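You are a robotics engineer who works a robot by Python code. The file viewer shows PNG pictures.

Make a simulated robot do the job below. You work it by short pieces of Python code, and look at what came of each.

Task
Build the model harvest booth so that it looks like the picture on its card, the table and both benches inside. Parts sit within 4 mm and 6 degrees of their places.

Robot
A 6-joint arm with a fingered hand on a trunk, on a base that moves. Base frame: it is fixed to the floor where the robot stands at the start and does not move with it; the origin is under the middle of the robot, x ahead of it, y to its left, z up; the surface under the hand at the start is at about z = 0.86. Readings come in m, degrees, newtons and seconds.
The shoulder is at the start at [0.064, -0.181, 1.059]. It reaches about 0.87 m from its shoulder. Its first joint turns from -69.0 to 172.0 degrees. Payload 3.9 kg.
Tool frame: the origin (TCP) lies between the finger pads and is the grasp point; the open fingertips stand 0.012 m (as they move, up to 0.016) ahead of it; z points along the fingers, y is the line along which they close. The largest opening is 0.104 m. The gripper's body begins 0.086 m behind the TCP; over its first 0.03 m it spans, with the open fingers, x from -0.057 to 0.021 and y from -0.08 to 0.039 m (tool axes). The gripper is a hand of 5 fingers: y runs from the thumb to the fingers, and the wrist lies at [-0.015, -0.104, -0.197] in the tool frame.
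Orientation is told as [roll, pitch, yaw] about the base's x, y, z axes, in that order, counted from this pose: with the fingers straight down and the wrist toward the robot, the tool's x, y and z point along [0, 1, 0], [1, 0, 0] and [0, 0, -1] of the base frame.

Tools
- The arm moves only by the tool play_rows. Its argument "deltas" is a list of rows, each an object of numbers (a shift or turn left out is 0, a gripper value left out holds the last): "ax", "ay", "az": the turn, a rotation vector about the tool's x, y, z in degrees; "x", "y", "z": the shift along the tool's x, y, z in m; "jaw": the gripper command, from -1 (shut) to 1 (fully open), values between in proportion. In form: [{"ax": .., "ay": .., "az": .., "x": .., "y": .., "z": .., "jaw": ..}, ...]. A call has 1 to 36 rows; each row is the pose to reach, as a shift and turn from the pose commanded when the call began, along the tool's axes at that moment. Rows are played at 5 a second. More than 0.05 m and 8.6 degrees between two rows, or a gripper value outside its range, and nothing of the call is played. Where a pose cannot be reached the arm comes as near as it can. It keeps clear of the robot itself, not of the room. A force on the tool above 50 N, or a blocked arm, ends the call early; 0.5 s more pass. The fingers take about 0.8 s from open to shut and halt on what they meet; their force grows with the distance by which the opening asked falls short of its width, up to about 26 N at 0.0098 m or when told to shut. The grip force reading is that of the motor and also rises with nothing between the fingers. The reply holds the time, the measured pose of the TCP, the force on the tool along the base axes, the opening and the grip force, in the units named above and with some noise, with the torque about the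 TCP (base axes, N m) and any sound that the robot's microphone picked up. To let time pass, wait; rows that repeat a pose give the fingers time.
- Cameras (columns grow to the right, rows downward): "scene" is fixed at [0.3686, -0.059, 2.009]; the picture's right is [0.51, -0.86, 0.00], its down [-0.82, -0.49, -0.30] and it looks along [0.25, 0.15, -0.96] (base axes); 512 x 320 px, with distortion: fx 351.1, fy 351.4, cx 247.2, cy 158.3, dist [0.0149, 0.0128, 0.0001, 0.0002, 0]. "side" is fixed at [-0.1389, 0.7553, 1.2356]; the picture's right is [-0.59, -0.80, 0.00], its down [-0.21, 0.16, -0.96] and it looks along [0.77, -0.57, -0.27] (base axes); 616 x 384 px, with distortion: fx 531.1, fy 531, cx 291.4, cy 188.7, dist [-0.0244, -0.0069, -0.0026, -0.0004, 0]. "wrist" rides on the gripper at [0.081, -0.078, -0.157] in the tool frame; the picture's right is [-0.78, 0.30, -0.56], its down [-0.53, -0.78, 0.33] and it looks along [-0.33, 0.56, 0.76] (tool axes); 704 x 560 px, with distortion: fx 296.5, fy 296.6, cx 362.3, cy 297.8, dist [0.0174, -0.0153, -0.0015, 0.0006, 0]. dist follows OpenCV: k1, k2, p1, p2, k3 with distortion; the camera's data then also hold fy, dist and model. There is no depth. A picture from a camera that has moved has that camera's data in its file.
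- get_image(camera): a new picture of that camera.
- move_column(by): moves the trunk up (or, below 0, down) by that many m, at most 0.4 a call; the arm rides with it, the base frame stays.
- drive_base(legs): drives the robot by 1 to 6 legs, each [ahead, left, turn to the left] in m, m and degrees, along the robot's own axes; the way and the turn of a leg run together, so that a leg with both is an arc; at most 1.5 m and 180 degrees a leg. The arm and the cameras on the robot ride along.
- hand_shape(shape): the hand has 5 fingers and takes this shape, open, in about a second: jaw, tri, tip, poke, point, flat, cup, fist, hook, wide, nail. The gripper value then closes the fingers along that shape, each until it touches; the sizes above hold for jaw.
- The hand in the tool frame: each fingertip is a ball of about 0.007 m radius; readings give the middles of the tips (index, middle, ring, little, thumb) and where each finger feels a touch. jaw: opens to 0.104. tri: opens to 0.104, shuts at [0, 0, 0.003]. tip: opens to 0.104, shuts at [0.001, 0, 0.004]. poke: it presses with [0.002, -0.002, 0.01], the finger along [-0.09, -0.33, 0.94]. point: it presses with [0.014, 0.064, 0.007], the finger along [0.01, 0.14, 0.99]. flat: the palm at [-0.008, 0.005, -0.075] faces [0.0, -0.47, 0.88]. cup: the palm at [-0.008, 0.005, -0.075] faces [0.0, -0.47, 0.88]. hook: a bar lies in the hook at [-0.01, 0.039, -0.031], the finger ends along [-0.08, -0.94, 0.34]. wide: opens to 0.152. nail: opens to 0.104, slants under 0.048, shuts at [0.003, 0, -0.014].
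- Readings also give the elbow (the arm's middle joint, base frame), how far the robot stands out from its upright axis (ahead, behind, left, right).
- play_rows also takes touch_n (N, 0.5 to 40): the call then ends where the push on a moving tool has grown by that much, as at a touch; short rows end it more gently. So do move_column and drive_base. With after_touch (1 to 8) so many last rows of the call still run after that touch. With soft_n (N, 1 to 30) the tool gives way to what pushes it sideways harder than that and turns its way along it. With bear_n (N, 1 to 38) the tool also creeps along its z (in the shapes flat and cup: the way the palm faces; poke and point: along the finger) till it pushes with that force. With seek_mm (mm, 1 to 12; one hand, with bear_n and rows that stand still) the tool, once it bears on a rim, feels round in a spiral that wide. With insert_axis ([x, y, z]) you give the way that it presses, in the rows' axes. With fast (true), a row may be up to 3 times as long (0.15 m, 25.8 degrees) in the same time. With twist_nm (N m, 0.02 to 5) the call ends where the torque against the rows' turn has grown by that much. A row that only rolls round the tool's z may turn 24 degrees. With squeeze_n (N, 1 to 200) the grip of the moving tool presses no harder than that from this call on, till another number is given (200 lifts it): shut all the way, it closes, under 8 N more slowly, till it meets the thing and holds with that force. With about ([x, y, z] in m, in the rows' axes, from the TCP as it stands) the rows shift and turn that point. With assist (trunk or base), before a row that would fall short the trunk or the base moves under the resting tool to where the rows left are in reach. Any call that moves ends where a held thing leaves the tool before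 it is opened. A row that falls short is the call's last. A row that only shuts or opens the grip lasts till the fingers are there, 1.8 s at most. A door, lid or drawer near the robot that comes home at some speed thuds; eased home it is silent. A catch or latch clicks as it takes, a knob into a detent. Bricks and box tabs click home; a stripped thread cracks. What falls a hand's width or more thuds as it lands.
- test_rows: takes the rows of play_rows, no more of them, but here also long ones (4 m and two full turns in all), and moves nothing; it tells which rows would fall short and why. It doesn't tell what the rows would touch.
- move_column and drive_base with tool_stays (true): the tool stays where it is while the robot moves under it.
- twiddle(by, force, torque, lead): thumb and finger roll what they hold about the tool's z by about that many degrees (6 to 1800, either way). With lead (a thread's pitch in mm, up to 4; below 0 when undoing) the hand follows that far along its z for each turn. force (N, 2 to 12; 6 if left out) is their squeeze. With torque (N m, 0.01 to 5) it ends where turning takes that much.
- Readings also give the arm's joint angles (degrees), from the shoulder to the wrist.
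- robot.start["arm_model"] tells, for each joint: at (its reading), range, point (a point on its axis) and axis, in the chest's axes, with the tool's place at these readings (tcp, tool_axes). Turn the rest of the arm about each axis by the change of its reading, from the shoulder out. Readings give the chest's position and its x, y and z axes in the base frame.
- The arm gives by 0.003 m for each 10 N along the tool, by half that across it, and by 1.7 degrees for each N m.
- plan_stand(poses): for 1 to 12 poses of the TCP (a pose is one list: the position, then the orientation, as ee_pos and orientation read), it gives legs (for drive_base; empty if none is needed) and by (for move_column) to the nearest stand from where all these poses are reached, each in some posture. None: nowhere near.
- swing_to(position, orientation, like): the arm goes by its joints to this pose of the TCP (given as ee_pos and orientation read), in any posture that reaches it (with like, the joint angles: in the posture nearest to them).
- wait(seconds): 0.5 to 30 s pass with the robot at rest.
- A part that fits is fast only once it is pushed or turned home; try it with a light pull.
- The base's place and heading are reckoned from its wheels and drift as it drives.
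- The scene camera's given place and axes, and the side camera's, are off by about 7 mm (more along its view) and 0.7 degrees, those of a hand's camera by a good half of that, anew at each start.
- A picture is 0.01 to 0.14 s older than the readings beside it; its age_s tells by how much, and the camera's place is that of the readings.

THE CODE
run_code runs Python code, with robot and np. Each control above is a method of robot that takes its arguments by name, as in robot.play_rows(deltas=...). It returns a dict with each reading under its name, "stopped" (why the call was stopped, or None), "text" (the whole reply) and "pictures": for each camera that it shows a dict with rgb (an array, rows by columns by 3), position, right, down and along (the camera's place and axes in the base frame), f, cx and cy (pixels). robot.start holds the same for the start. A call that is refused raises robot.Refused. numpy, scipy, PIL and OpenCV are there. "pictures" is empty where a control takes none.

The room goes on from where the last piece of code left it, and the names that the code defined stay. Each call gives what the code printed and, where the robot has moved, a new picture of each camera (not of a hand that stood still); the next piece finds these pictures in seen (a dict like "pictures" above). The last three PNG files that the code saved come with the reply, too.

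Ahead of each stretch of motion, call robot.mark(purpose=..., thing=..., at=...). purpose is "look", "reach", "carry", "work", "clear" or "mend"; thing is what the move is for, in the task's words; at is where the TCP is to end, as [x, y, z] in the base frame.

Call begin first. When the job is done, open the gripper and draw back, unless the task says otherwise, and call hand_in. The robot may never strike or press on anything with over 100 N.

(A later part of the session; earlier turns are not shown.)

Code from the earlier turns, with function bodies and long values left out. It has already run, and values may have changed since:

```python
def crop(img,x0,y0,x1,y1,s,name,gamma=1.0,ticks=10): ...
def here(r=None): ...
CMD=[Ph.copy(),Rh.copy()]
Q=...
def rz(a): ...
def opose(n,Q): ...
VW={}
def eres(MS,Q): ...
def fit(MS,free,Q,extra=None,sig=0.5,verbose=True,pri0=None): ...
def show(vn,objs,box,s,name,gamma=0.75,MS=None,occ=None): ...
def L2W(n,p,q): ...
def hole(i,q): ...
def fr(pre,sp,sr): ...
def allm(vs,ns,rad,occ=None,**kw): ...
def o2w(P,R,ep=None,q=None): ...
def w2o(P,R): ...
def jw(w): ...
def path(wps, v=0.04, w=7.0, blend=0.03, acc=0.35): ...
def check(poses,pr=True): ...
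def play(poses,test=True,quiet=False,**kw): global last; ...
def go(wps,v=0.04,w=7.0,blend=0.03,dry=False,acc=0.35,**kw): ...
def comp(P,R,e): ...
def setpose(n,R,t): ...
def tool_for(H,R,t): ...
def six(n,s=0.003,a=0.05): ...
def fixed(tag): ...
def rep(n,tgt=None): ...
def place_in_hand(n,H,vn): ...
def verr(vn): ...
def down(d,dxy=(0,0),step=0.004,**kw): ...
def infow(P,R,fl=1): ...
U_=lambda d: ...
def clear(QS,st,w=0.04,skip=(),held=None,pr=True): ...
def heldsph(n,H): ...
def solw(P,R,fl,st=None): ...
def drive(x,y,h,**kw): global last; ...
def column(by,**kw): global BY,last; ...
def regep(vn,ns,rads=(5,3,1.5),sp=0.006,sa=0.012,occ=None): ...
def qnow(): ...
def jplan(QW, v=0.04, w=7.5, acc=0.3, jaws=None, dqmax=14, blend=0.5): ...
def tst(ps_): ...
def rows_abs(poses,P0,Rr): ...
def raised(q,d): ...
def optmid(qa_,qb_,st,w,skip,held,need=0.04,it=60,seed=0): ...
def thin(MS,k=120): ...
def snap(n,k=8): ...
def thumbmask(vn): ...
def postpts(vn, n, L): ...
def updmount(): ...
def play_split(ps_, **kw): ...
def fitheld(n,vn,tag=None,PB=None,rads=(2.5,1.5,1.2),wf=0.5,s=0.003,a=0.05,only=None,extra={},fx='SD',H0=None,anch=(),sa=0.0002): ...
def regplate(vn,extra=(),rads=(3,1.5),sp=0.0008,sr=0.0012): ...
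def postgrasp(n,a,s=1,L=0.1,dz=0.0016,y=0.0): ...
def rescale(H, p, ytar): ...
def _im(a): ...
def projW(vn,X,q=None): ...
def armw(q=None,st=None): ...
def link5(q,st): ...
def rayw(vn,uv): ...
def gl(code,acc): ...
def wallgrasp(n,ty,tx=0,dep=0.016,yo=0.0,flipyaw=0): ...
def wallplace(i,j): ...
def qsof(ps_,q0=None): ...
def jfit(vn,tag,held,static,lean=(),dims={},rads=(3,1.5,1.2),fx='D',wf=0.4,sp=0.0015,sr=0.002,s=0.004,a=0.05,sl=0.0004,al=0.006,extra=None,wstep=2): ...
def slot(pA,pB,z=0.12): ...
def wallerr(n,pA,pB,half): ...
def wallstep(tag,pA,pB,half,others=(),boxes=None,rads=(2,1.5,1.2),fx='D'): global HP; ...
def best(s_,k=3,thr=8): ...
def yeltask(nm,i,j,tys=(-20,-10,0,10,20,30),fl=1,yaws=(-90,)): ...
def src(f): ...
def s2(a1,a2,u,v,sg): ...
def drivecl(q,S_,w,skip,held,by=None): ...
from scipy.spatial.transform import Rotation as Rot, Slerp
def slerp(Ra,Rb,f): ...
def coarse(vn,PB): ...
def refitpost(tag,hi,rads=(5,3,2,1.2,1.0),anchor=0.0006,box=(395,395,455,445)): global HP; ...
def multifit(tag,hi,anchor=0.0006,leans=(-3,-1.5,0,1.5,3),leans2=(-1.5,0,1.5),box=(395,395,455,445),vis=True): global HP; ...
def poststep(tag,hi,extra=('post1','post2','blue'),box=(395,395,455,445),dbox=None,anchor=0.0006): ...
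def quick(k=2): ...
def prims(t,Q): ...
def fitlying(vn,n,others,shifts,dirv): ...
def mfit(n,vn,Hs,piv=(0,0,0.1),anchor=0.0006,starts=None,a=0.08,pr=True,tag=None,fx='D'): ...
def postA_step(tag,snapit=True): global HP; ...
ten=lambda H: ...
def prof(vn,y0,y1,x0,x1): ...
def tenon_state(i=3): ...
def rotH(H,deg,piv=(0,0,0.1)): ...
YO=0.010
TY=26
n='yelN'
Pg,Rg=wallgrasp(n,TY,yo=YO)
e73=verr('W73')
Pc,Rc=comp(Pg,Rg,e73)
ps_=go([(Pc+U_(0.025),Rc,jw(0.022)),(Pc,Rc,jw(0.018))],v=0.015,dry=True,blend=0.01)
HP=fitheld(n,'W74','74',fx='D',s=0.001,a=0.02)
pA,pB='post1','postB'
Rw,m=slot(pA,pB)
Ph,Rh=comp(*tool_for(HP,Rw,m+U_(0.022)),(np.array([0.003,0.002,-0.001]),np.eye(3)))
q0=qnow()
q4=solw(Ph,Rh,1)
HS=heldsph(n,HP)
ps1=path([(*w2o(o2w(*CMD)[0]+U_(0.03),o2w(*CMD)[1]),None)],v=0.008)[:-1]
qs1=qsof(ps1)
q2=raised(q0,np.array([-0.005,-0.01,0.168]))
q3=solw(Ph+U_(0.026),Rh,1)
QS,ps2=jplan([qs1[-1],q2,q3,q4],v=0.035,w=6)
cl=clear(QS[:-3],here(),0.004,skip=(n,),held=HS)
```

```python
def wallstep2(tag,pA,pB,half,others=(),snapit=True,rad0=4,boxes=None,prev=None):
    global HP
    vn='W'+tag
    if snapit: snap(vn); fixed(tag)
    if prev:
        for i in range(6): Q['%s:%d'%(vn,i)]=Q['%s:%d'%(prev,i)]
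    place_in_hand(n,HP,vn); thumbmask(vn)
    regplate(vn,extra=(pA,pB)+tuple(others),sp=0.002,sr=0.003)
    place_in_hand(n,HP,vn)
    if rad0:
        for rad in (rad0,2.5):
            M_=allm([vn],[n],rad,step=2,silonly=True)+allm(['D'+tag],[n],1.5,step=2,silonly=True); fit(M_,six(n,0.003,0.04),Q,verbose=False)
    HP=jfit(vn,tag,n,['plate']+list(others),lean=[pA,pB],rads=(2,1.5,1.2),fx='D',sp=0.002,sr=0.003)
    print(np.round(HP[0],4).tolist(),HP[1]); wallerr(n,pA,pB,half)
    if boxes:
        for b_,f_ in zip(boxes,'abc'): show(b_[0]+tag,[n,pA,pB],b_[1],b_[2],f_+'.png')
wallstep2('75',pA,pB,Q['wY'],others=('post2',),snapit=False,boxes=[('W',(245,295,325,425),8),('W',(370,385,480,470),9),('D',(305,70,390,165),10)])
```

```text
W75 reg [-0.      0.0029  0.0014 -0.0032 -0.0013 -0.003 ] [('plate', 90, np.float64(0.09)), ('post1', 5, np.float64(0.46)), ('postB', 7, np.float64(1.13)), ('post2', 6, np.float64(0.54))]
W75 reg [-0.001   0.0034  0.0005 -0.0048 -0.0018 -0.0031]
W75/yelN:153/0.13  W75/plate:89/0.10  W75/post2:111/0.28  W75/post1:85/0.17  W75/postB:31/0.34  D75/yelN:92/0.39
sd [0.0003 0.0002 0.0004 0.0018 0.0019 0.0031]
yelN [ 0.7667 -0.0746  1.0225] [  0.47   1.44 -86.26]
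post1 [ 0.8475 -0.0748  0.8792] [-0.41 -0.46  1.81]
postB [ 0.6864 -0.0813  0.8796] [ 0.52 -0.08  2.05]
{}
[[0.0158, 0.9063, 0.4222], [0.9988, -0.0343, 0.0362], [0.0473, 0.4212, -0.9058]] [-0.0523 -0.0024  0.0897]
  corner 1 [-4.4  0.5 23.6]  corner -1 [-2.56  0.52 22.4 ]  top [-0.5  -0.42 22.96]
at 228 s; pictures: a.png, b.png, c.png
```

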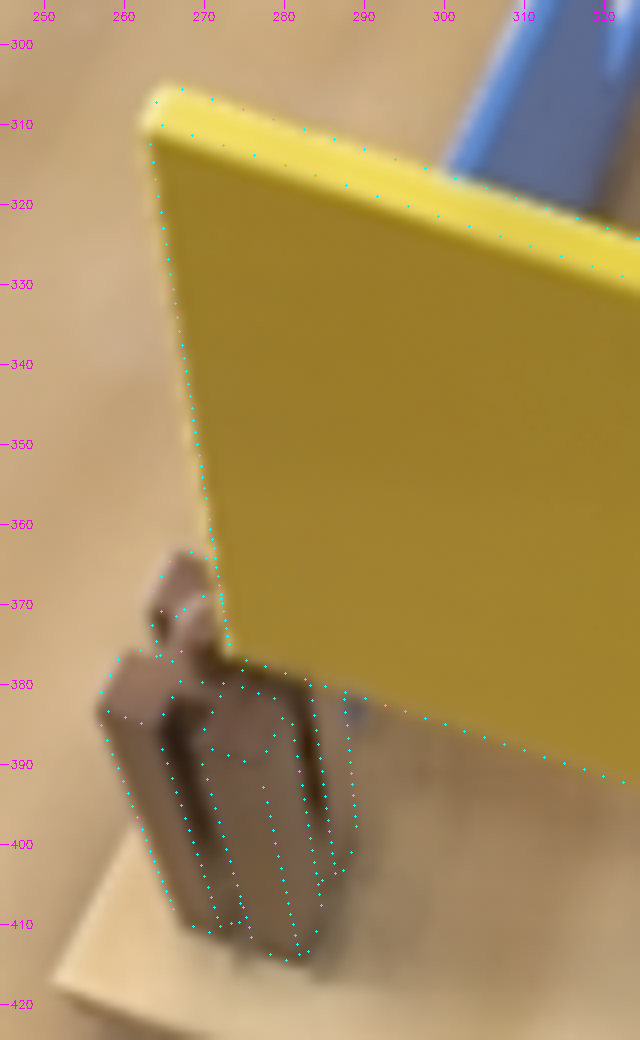

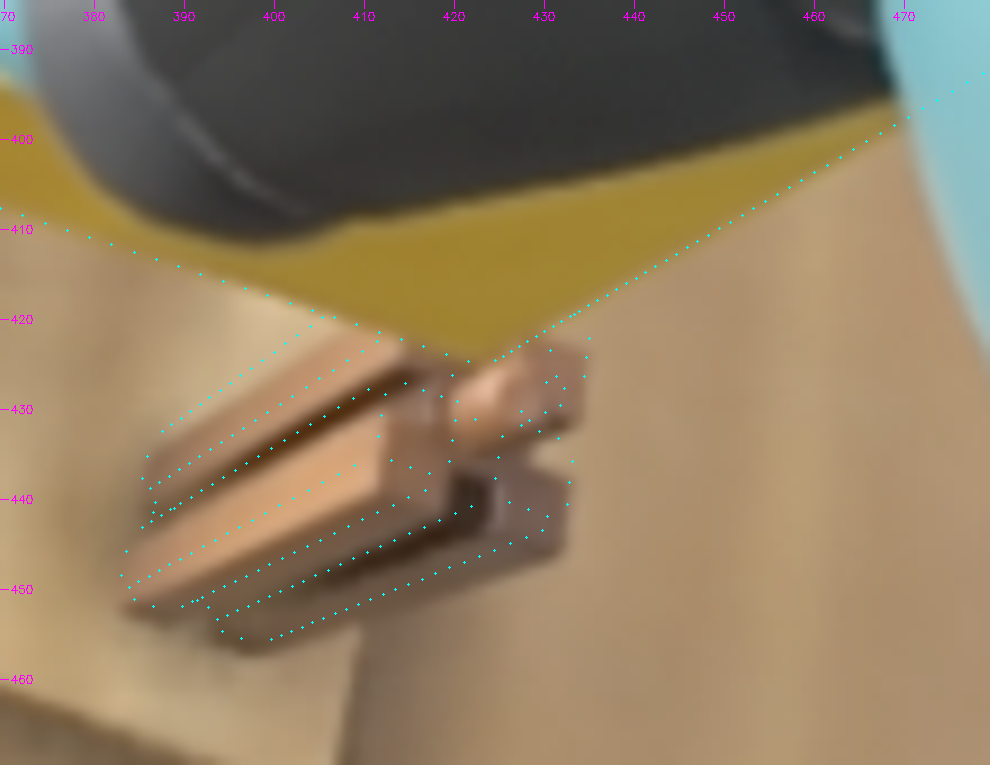

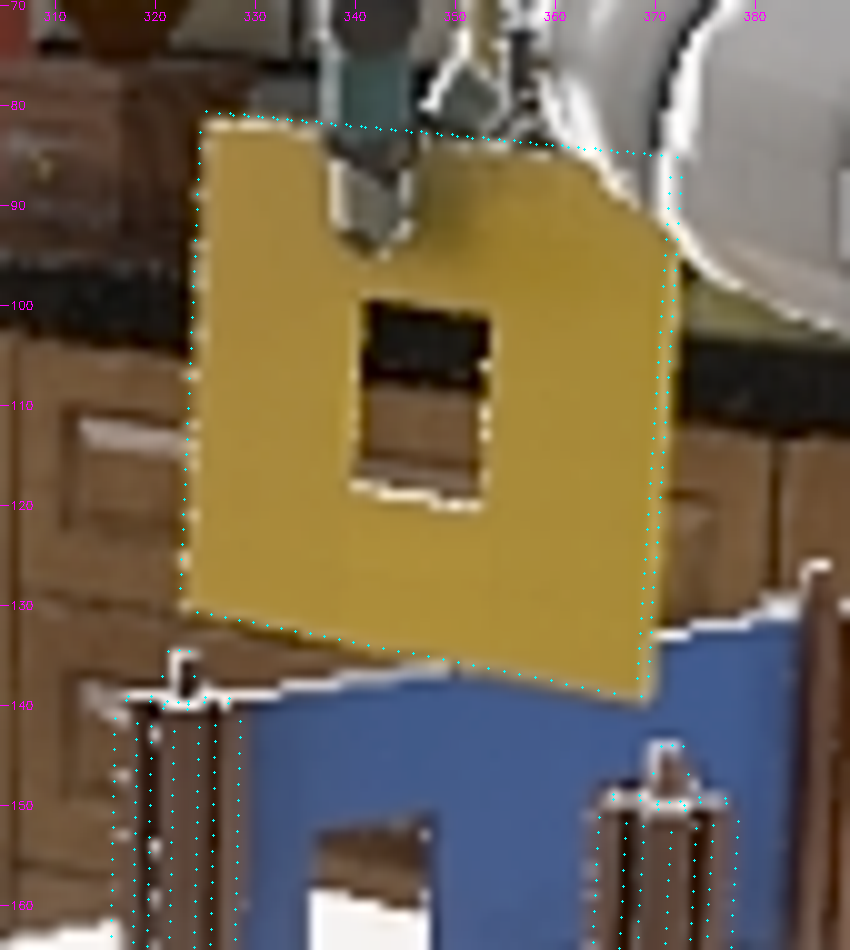

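```python
vn='W75'
print('mask' in VW[vn])
if 'mask' in VW[vn]:
    im=VW[vn]['c']['rgb'].copy(); im[VW[vn]['mask']>0]//=3; crop(im,240,230,520,480,4,'c.png')
for p_,i_ in (('post1',1),('postB',0),('post2',2)): print(p_,(opose(p_,Q)[1]-hole(i_,Q))*1000)
for rad in (3.5,2.5,1.5):
    M_=allm([vn],['plate','post2',pA,pB],rad,step=1.5,silonly=rad>2)
    fit(M_,{**fr(vn+':',0.002,0.003),**six(pB,0.0003,0.006),**six(pA,0.0003,0.006)},Q,verbose=False)
print(np.round([Q['%s:%d'%(vn,i)] for i in range(6)],4),'  '.join('%s:%d/%.2f'%(m['o'],len(m['w']),np.median(np.abs(e_))) for m,e_ in zip(M_,eres(M_,Q))))
rep(pA);rep(pB)
show(vn,[n,pA,pB,'plate'],(370,400,450,480),13,'b.png'); show(vn,[n,pA,pB,'plate'],(240,355,320,435),13,'a.png')
```

```text
True
post1 [ 0.0569  1.4941 -0.2341]
postB [-0.9567  0.2135  0.1528]
post2 [0. 0. 0.]
[-0.0003  0.0025  0.0014 -0.0025  0.0002 -0.0026] plate:91/0.11  post2:160/0.36  post1:122/0.19  postB:161/0.32
post1 [ 0.8474 -0.0747  0.8792] [-0.26 -0.36  1.8 ]
postB [ 0.6856 -0.0793  0.8795] [ 0.27 -0.01  2.09]
at 228 s; pictures: c.png, b.png, a.png
```

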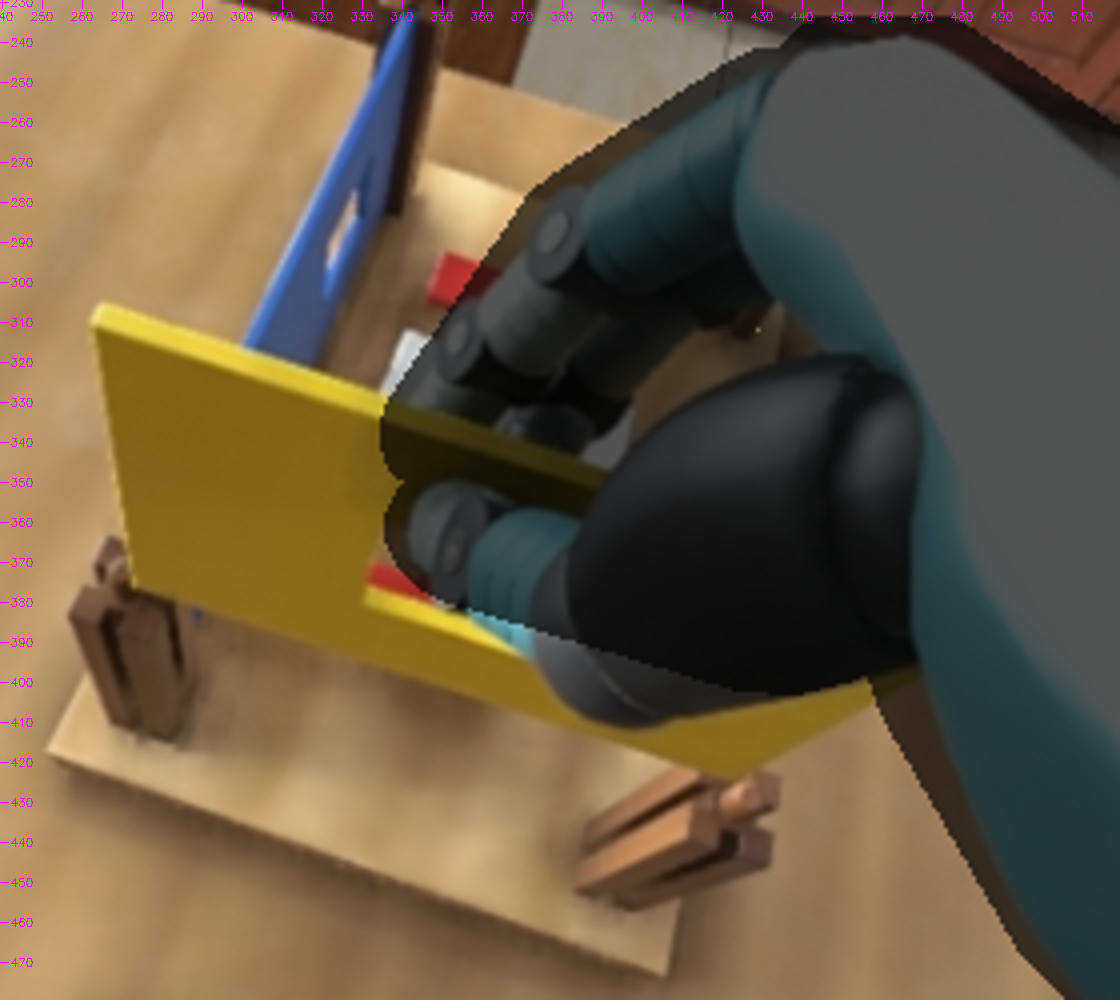

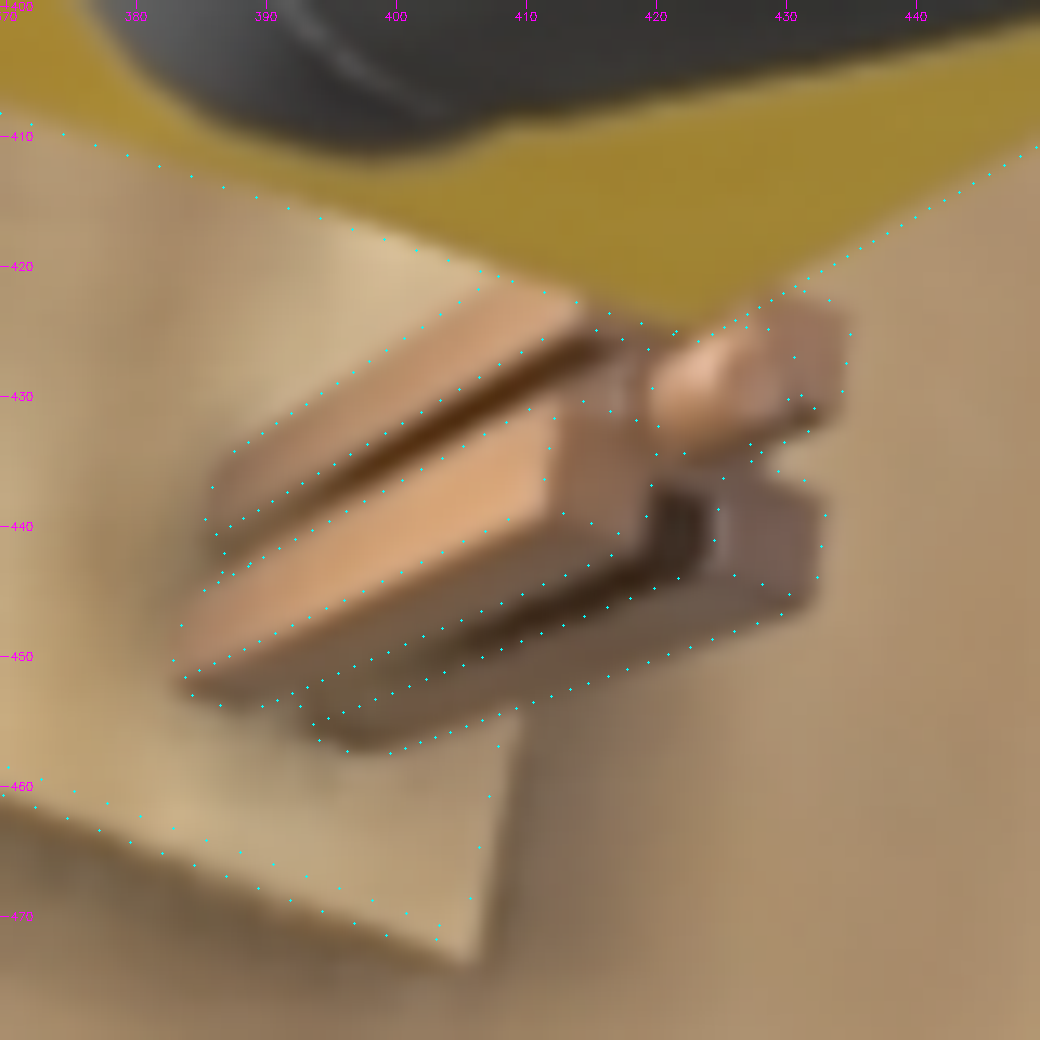

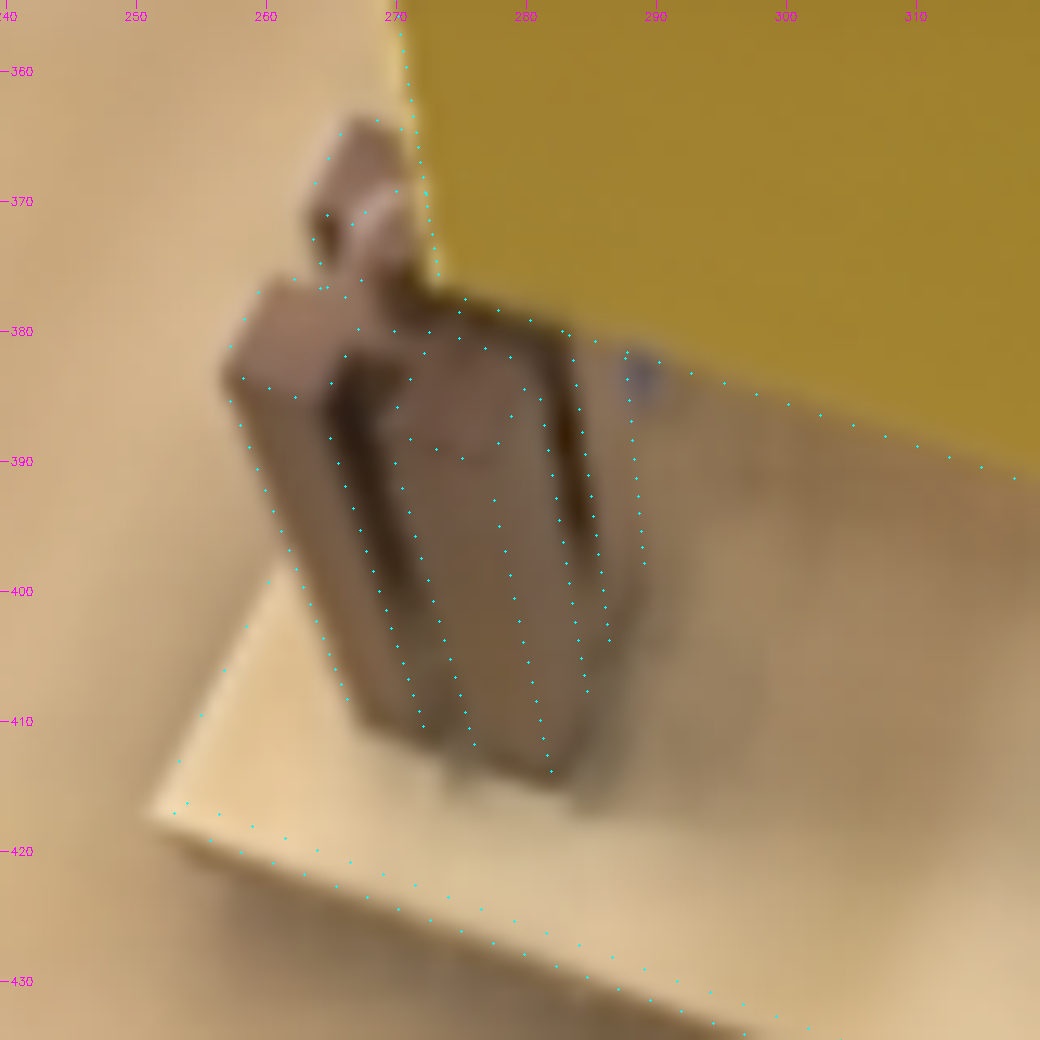

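```python
def setmask(vn): VW[vn]['mask']=np.maximum(VW[vn]['mask'].astype(np.uint8),thumbmask(vn))
setmask('W75'); place_in_hand(n,HP,'W75')
HP=jfit('W75','75',n,['plate','post2'],lean=[pA,pB],rads=(1.5,1.2),fx='D',sp=0.002,sr=0.003,wstep=1.5,wf=0.25)
wallerr(n,pA,pB,Q['wY']); Rw,m=slot(pA,pB); print(np.linalg.norm(L2W(pA,(0,0,0.12),Q)-L2W(pB,(0,0,0.12),Q)),Q['wY'],Q['sD'],Q['sW'],Q['sG'])
print(verr('W75')[0]*1000,np.degrees(Rot.from_matrix(verr('W75')[1]).as_rotvec()))
```

```text
W75 reg [-0.0004  0.0031  0.0011 -0.0038  0.0001 -0.0027]
W75/yelN:155/0.12  W75/plate:88/0.09  W75/post2:138/0.27  W75/post1:120/0.18  W75/postB:176/0.15  D75/yelN:89/0.43
sd [0.0003 0.0003 0.0005 0.002  0.002  0.003 ]
yelN [ 0.7668 -0.0748  1.0229] [  0.27   1.54 -86.28]
post1 [ 0.8472 -0.0746  0.8792] [-0.3  -0.32  1.79]
postB [ 0.686  -0.0791  0.8795] [ 0.01 -0.19  2.22]
{}
  corner 1 [-4.15  0.72 23.76]  corner -1 [ 0.62  0.8  23.08]  top [ 1.43  0.32 23.37]
0.16097366868016186 0.07328887654166757 0.006 0.010864735117167382 0.0026731663192785205
[1.7032 4.0199 2.6036] [-0.0703  0.2667  0.2298]
at 228 s; pictures: none, as the robot has not moved
```

```python
def wallgo(vn,dz,v=0.012,first=0.008,**kw):
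    Rw,m=slot(pA,pB); Pt,Rt=comp(*tool_for(HP,Rw,m+U_(dz)),verr(vn)); pc,Rc=o2w(*CMD)
    print('move',np.round((Pt-pc)*1000,2),np.round(np.degrees(Rot.from_matrix(Rt@Rc.T).as_rotvec()),2))
    wps=[(Pt+U_(first),Rt),(Pt,Rt)] if first else [(Pt,Rt)]
    return go(wps,v=v,w=1.5,blend=0.004,**kw)
r=wallgo('W75',0.003,v=0.006,first=0.010,touch_n=3)
def wallstep3(tag,prev,others=('post2',),boxes=None,rad0=2.5):
    global HP
    vn='W'+tag; snap(vn); fixed(tag); setmask(vn)
    for i in range(6): Q['%s:%d'%(vn,i)]=Q['%s:%d'%(prev,i)]
    place_in_hand(n,HP,vn)
    for rad in (3,1.5):
        M_=allm([vn],['plate',pA,pB]+list(others),rad,step=2,silonly=rad>2); fit(M_,fr(vn+':',0.003,0.004),Q,verbose=False)
    place_in_hand(n,HP,vn)
    M_=allm([vn],[n],rad0,step=2,silonly=True); fit(M_,six(n,0.001,0.02),Q,verbose=False)
    HP=jfit(vn,tag,n,['plate']+list(others),lean=[pA,pB],rads=(1.5,1.2),fx='D',sp=0.003,sr=0.004,wstep=1.5,wf=0.25,sl=0.0002,al=0.004)
    print(np.round(HP[0],4).tolist(),HP[1]); wallerr(n,pA,pB,Q['wY'])
    if boxes:
        for b_,f_ in zip(boxes,'abc'): show(b_[0]+tag,[n,pA,pB],b_[1],b_[2],f_+'.png')
wallstep3('76','W75',boxes=[('W',(245,345,315,415),14),('W',(385,395,455,465),14)])
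```

```text
move [ -0.36   0.72 -20.45] [-1.54  0.2  -1.87]
rows 6 margin 28 slack 0.025 elbow z 1.153 max dq 2 err 0.0000 end q [ 68.  28.   0.  43. -27. -86.  92.]
{'stopped': None, 'clock': 229.4, 'ee_pos': [0.7774, -0.0864, 1.1043], 'orientation': [25.3, -2.0, -90.7], 'ft_force': [-0.1, -0.1, -0.5], 'torque': [0.01, -0.01, -0.01], 'gripper_width': 0.0061, 'grasp_force': 9.8}
fingertips: [[0.0083, 0.0067, 0.0031], [-0.0094, 0.0078, 0.0018], [-0.0255, -0.0042, -0.0664], [-0.0371, -0.0054, -0.071], [0.0005, -0.0069, 0.002]]
touch: [[0.0082, 0.0016, 0.0031], [-0.009, 0.0025, 0.0021], -, -, [0.0002, -0.0022, 0.0019]]
joints allow a turn about the tool's z of: [20.0, -150.0]
W76 reg [-0.0015  0.0055  0.0006 -0.0041 -0.0029 -0.0017]
W76/yelN:157/0.13  W76/plate:92/0.10  W76/post2:148/0.22  W76/post1:148/0.25  W76/postB:191/0.17  D76/yelN:83/0.49
sd [0.0003 0.0002 0.0004 0.0019 0.0019 0.003 ]
yelN [ 0.7674 -0.0755  1.0027] [  1.02  -0.31 -88.13]
post1 [ 0.8472 -0.0743  0.8791] [-0.51 -0.27  1.65]
postB [ 0.6861 -0.0788  0.8795] [-0.25 -0.22  2.21]
{}
[[0.0192, 0.911, 0.4121], [0.9988, -0.0364, 0.034], [0.046, 0.4109, -0.9105]] [-0.0515 -0.0025  0.0895]
  corner 1 [-0.41  1.24  4.53]  corner -1 [-0.15  1.26  1.93]  top [-0.92 -0.85  3.21]
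at 229 s; pictures: scene, wrist, side, a.png, b.png
```

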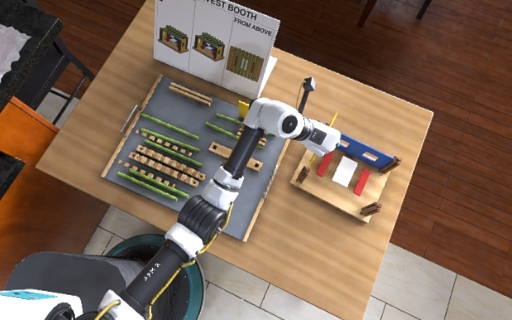

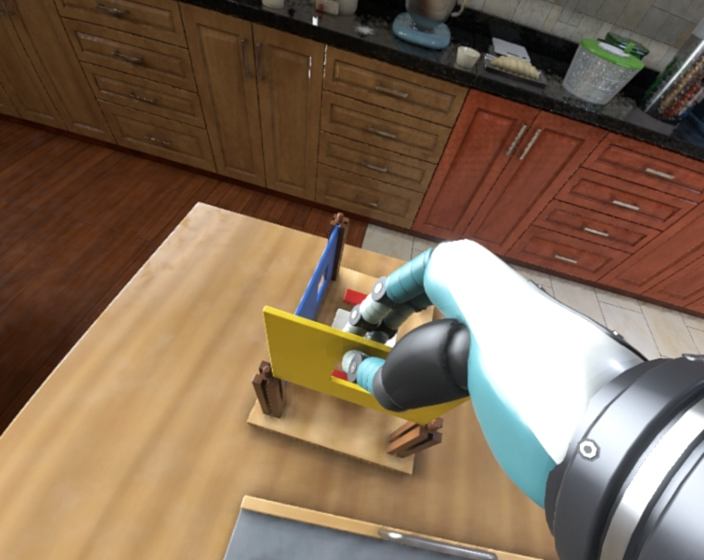

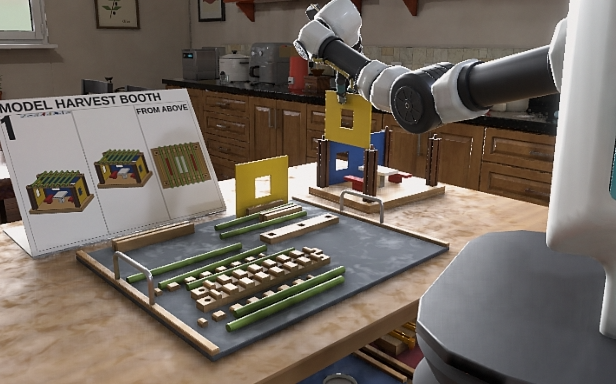

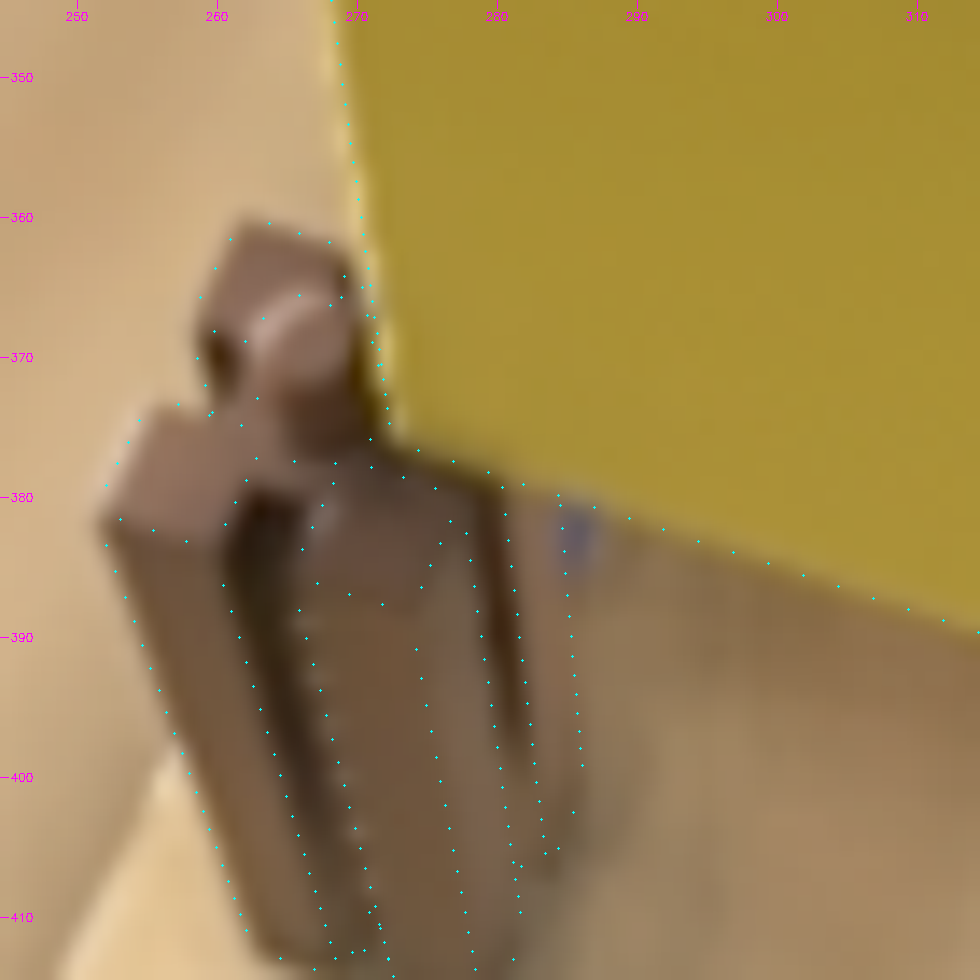

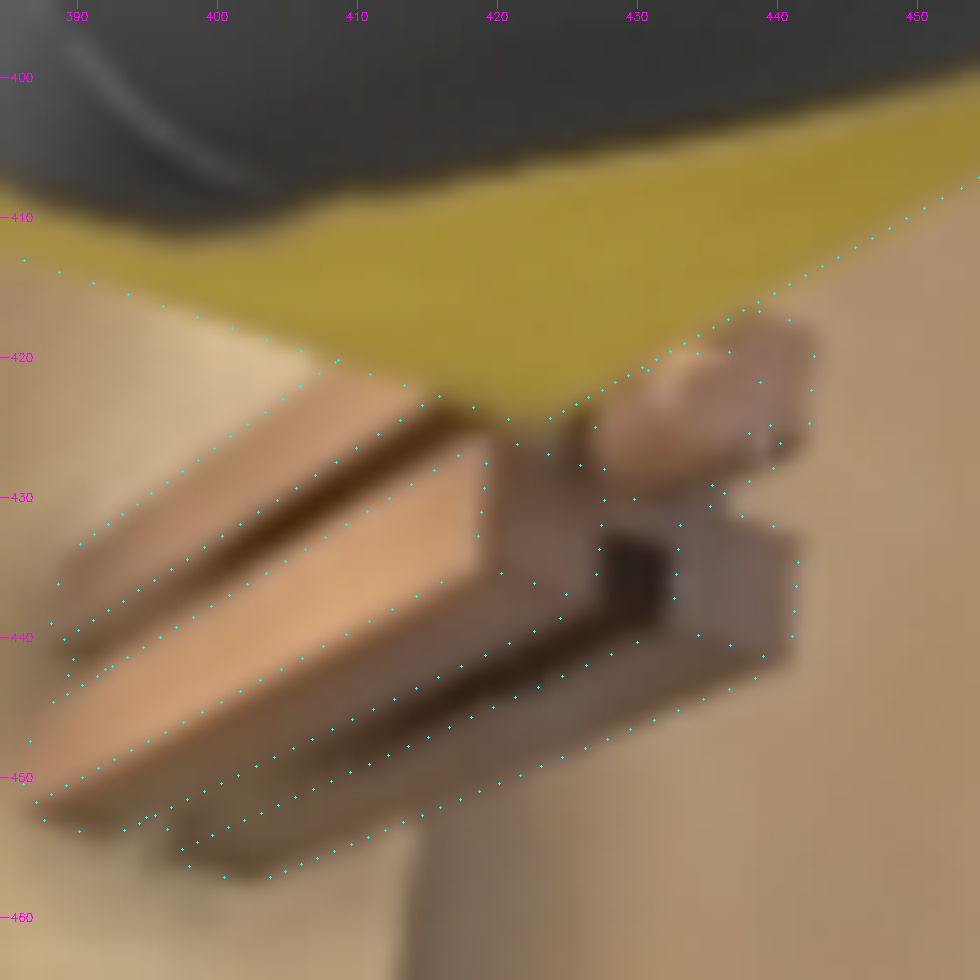

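```python
robot.mark(purpose='work',thing='yellow wall',at=[float(x) for x in CMD[0]-U_(0.123)])
r=down(0.014,dxy=(-0.0009,-0.0002),step=0.002,touch_n=2.5)
wallstep3('77','W76',boxes=[('W',(245,345,315,415),14),('W',(385,395,455,465),14)])
```

```text
{'stopped': None, 'clock': 231.1, 'ee_pos': [0.7779, -0.0859, 1.089], 'orientation': [25.2, -1.9, -90.7], 'ft_force': [0.5, 0.3, -0.2], 'torque': [-0.01, -0.02, -0.02], 'gripper_width': 0.0061, 'grasp_force': 9.7}
fingertips: [[0.0083, 0.0067, 0.0031], [-0.0094, 0.0078, 0.0018], [-0.0255, -0.0042, -0.0664], [-0.0371, -0.0054, -0.071], [0.0005, -0.0069, 0.002]]
touch: [[0.0084, 0.0022, 0.003], [-0.0096, 0.0024, 0.0017], -, -, [-0.0005, -0.0026, 0.0024]]
joints allow a turn about the tool's z of: [20.0, -150.0]
W77 reg [ 0.0003  0.0058  0.0002 -0.0053 -0.0017 -0.0023]
W77/yelN:149/0.15  W77/plate:98/0.09  W77/post2:163/0.22  W77/post1:161/0.19  W77/postB:198/0.20  D77/yelN:77/0.48
sd [0.0003 0.0002 0.0004 0.0023 0.0019 0.003 ]
yelN [ 0.7666 -0.075   0.9887] [  0.99   0.12 -88.09]
post1 [ 0.8473 -0.0742  0.8791] [-0.49 -0.3   1.57]
postB [ 0.6862 -0.0785  0.8794] [-0.22 -0.22  2.27]
{}
[[0.0163, 0.9112, 0.4117], [0.9984, -0.0368, 0.0419], [0.0534, 0.4104, -0.9104]] [-0.0515 -0.0034  0.0895]
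  corner 1 [-0.81  0.43 -9.47]  corner -1 [ -0.4    0.46 -12.  ]  top [ -0.34  -1.59 -10.75]
at 231 s; pictures: scene, wrist, side, a.png, b.png
```

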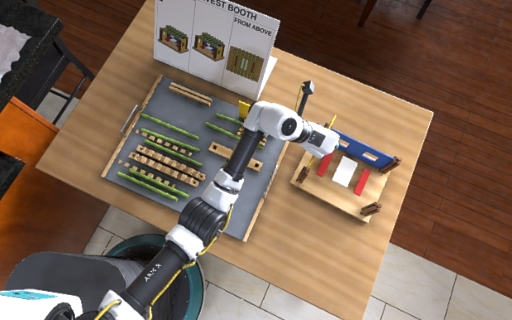

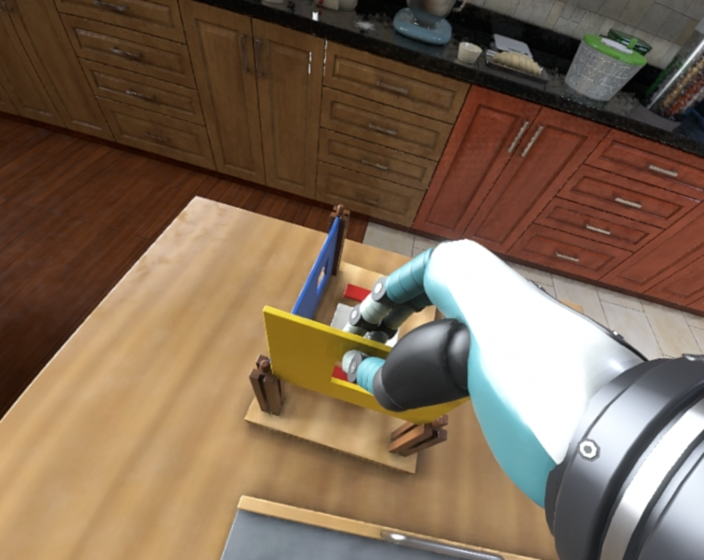

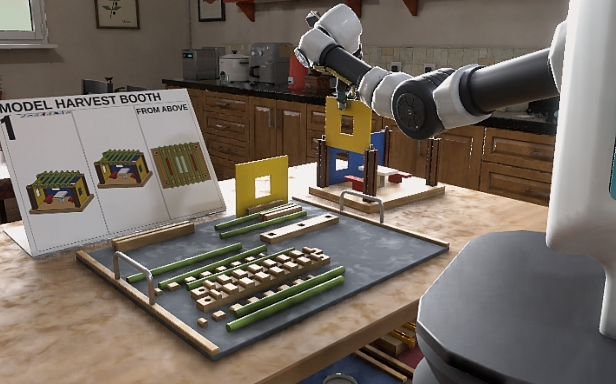

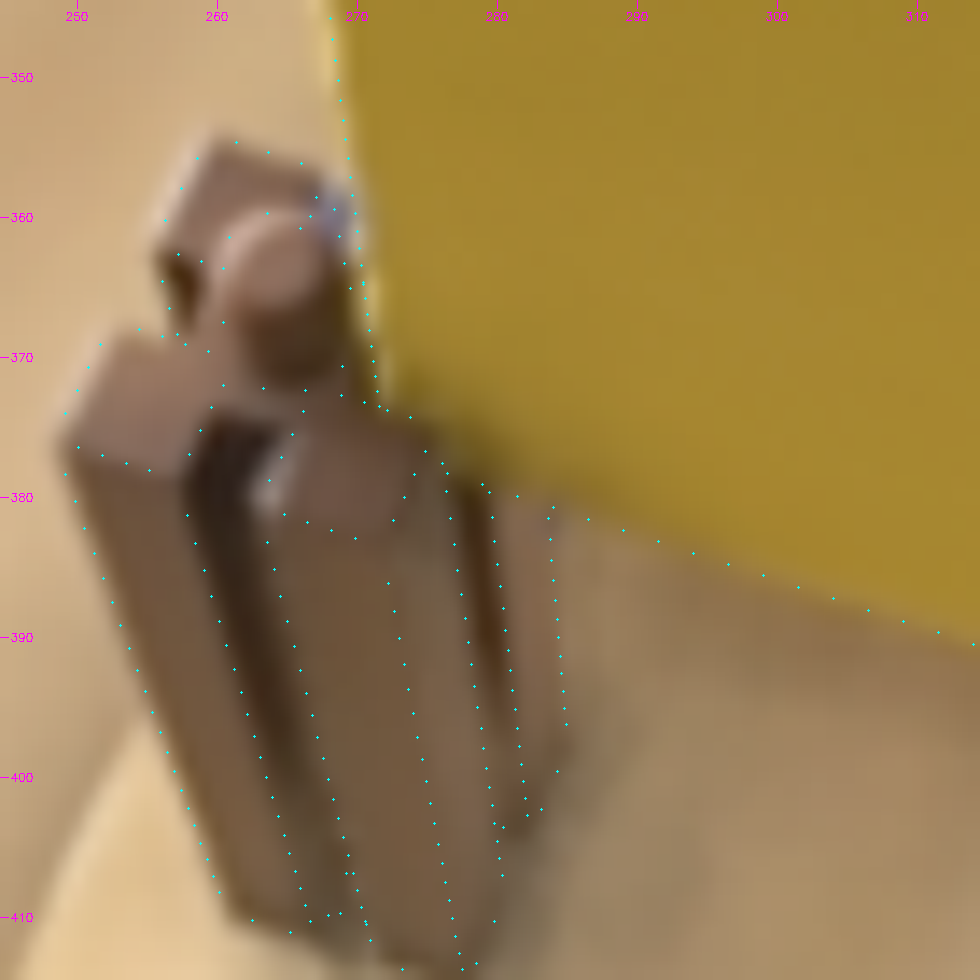

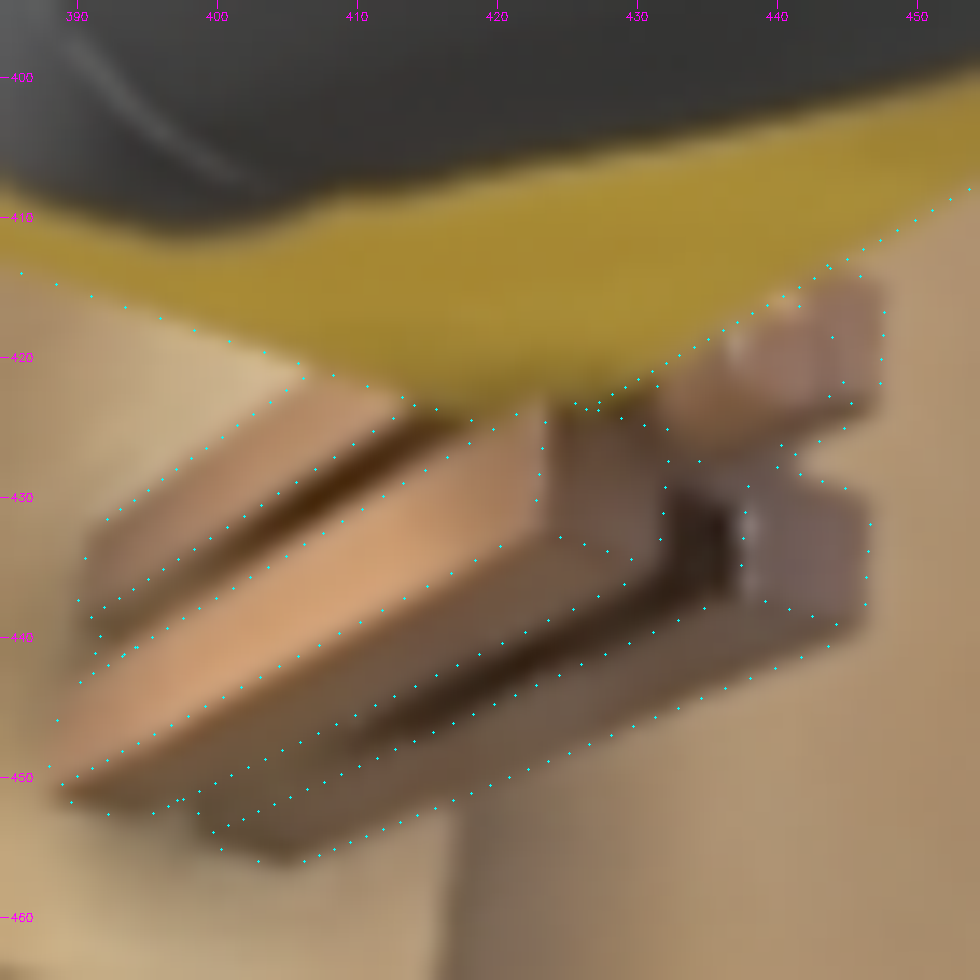

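```python
def wallslide(vn,frac=0.7,over=0.003,touch=4):
    Rw,m=slot(pA,pB); Ro,to=opose(n,Q)
    Rw2=Rot.from_rotvec(Rot.from_matrix(Rw@Ro.T).as_rotvec()*frac).as_matrix()@Ro
    _,mb=slot(pA,pB,0.0); e=verr(vn); wps=[]
    z0=to[2]-Q['zp']
    for z in (z0-0.015,0.012):
        t_=mb+(m-mb)*(z+0.06)/0.18; t_[2]=Q['zp']+z
        wps.append(comp(*tool_for(HP,Rw2,t_),e))
    ps_=go(wps,v=0.005,w=1,blend=0.004,dry=True,acc=0.5)
    Pe,Re=wps[-1]
    ps_+=[(*w2o(Pe-U_(d_),Re),None) for d_ in np.arange(0.002,0.012+over+1e-6,0.002)]
    clear(qsof(ps_),here(),0.004,skip=(n,)); check(ps_)
    return ps_
ps_=wallslide('W77')
r=play(ps_,touch_n=4)
snap('W78'); fixed('78'); setmask('W78')
for i in range(6): Q['W78:%d'%i]=Q['W77:%d'%i]
for rad in (4,2,1.5):
    M_=allm(['W78'],['plate',pA,pB],rad,step=2,silonly=rad>2); fit(M_,fr('W78:',0.003,0.004),Q,verbose=False)
place_in_hand(n,HP,'W78')
HP=fitheld(n,'W78','78',fx='D',s=0.001,a=0.02); print('bottom above plate',[(L2W(n,(0,s_*Q['wY'],0),Q)[2]-Q['zp'])*1000 for s_ in(1,-1)])
show('W78',[n,pA,pB,'plate'],(180,230,560,520),3,'a.png')
```

```text
rows 21 margin 29 slack 0.019 elbow z 1.108 max dq 2 err 0.0000 end q [ 58.  27.   0.  39. -26. -77. 101.]
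  clear {'ring': (0.011, 'postB', 27), 'palm': (0.019, 'postB', 27)}
rows 28 margin 29 slack 0.017 elbow z 1.105 max dq 2 err 0.0000 end q [ 58.  27.   0.  37. -26. -75. 102.]
{'stopped': "stopped in row 28: the force on the tool changed by as much as was asked; the commanded pose now lies on the row's line, as far along as the tool got", 'clock': 237.4, 'ee_pos': [0.7775, -0.0885, 0.9823], 'orientation': [24.7, -2.2, -91.1], 'ft_force': [-1.4, -0.2, 2.0], 'torque': [-0.06, -0.01, 0.03], 'gripper_width': 0.0033, 'grasp_force': 10.3}
fingertips: [[0.0093, 0.0068, 0.004], [-0.009, 0.0083, 0.0031], [-0.0255, -0.0042, -0.0664], [-0.0371, -0.0054, -0.071], [0.0007, -0.0074, 0.0013]]
touch: [[0.0088, 0.0014, 0.0037], [-0.0095, 0.0031, 0.0033], -, -, [0.0014, -0.0025, 0.0023]]
joints allow a turn about the tool's z of: [10.0, -140.0]
stopped in row 28: the force on the tool changed by as much as was asked; the commanded pose now lies on the row's line, as far along as the tool got
W78:89/0.24 D78:38/0.17 sd [0.0007 0.0002 0.0005 0.004  0.0019 0.0073]
yelN [ 0.766  -0.0741  0.8815] [ -0.13   0.69 -88.02]
bottom above plate [np.float64(1.8951474006215774), np.float64(2.220709418443323)]
at 237 s; pictures: scene, wrist, side, a.png
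```

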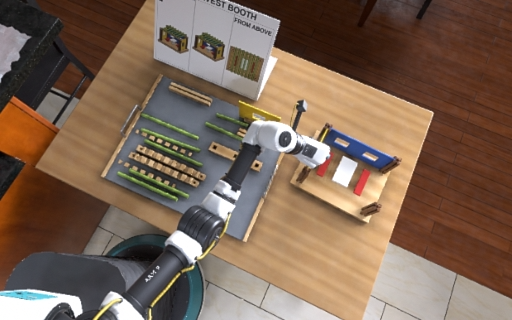

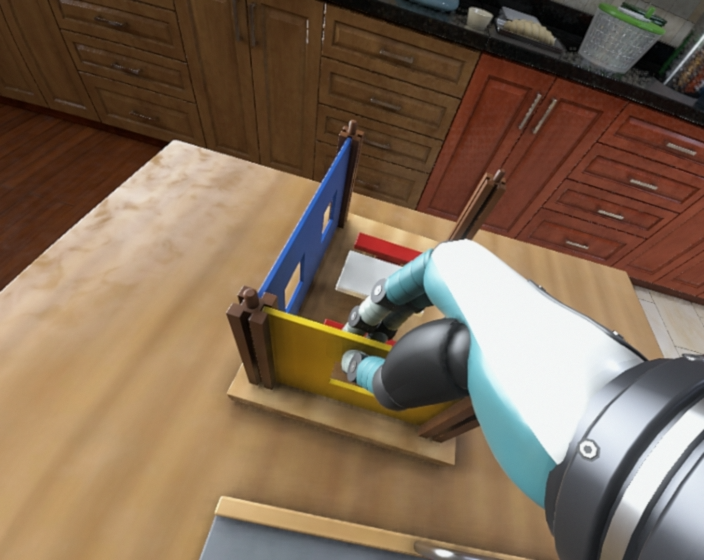

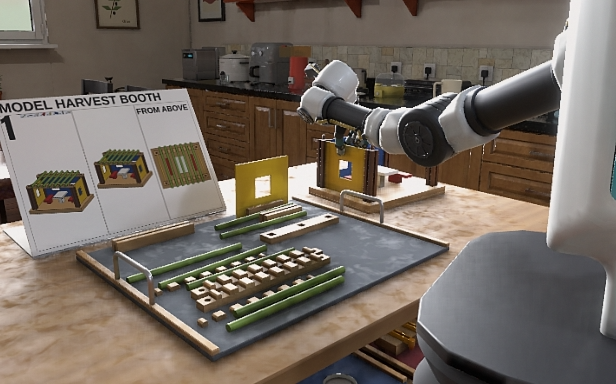

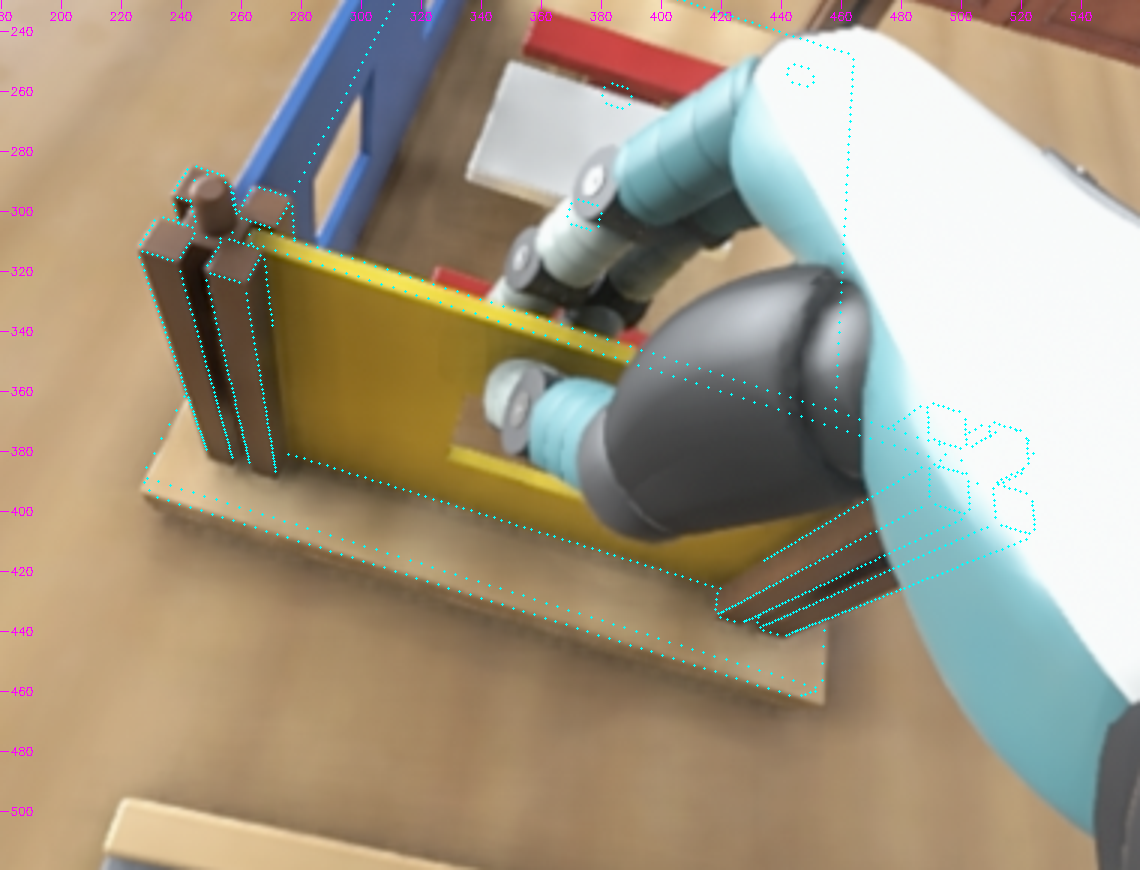

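```python
for p_,i_ in (('post1',1),('postB',0),('post2',2),('postA',3)): setpose(p_,rz(Q['plate.a']),hole(i_,Q))
vn='W78'
for i in range(6): Q['W78:%d'%i]=[0,0.003,0,-0.002,-0.001,-0.001][i]
place_in_hand(n,HP,vn)
for rad in (4,3,2,1.5):
    M_=allm([vn],['post1','postB','post2','postA','table','benchR','blue'],rad,step=2,silonly=rad>2); fit(M_,fr(vn+':',0.003,0.004),Q,verbose=False); place_in_hand(n,HP,vn)
for rad in (1.5,1.2):
    M_=allm([vn],['plate','post1','postB','post2','postA','table','benchR','blue',n],rad,step=2); fit(M_,{**fr(vn+':',0.003,0.004),**six(n,0.002,0.01),**{p_+k:0.005 for p_ in('post1','postB','post2','postA') for k in('.rx','.ry')}},Q,verbose=False)
print(np.round([Q['%s:%d'%(vn,i)] for i in range(6)],4),'  '.join('%s:%d/%.2f'%(m['o'],len(m['w']),np.median(np.abs(e_))) for m,e_ in zip(M_,eres(M_,Q))))
for p_ in ('post1','postB','post2','postA',n): rep(p_)
print('bottom above plate',[(L2W(n,(0,s_*Q['wY'],0),Q)[2]-Q['zp'])*1000 for s_ in(1,-1)])
show(vn,[n,'post1','postB','post2','postA','plate','blue','table','benchR'],(210,110,530,480),3,'a.png')
show(vn,[n,'post1','postB','post2','postA','plate','blue','table','benchR'],(220,275,320,410),8,'b.png')
```

```text
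[ 0.0014  0.0013 -0.0005 -0.0004  0.0002 -0.0022] plate:148/0.19  post1:235/0.20  postB:115/0.17  post2:174/0.29  postA:213/0.28  table:62/0.37  benchR:63/0.22  blue:180/0.17  yelN:87/0.21
post1 [ 0.8474 -0.0763  0.8795] [0.42 0.32 1.87]
postB [ 0.6874 -0.0815  0.8795] [0.53 0.27 1.87]
post2 [ 0.8549 -0.3061  0.8795] [-0.01  0.2   1.87]
postA [ 0.6949 -0.3113  0.8795] [ 0.17 -0.03  1.87]
yelN [ 0.7668 -0.0775  0.8827] [ -0.35   0.73 -88.06]
bottom above plate [np.float64(2.7729414593760104), np.float64(3.663274172453601)]
at 237 s; pictures: a.png, b.png
```

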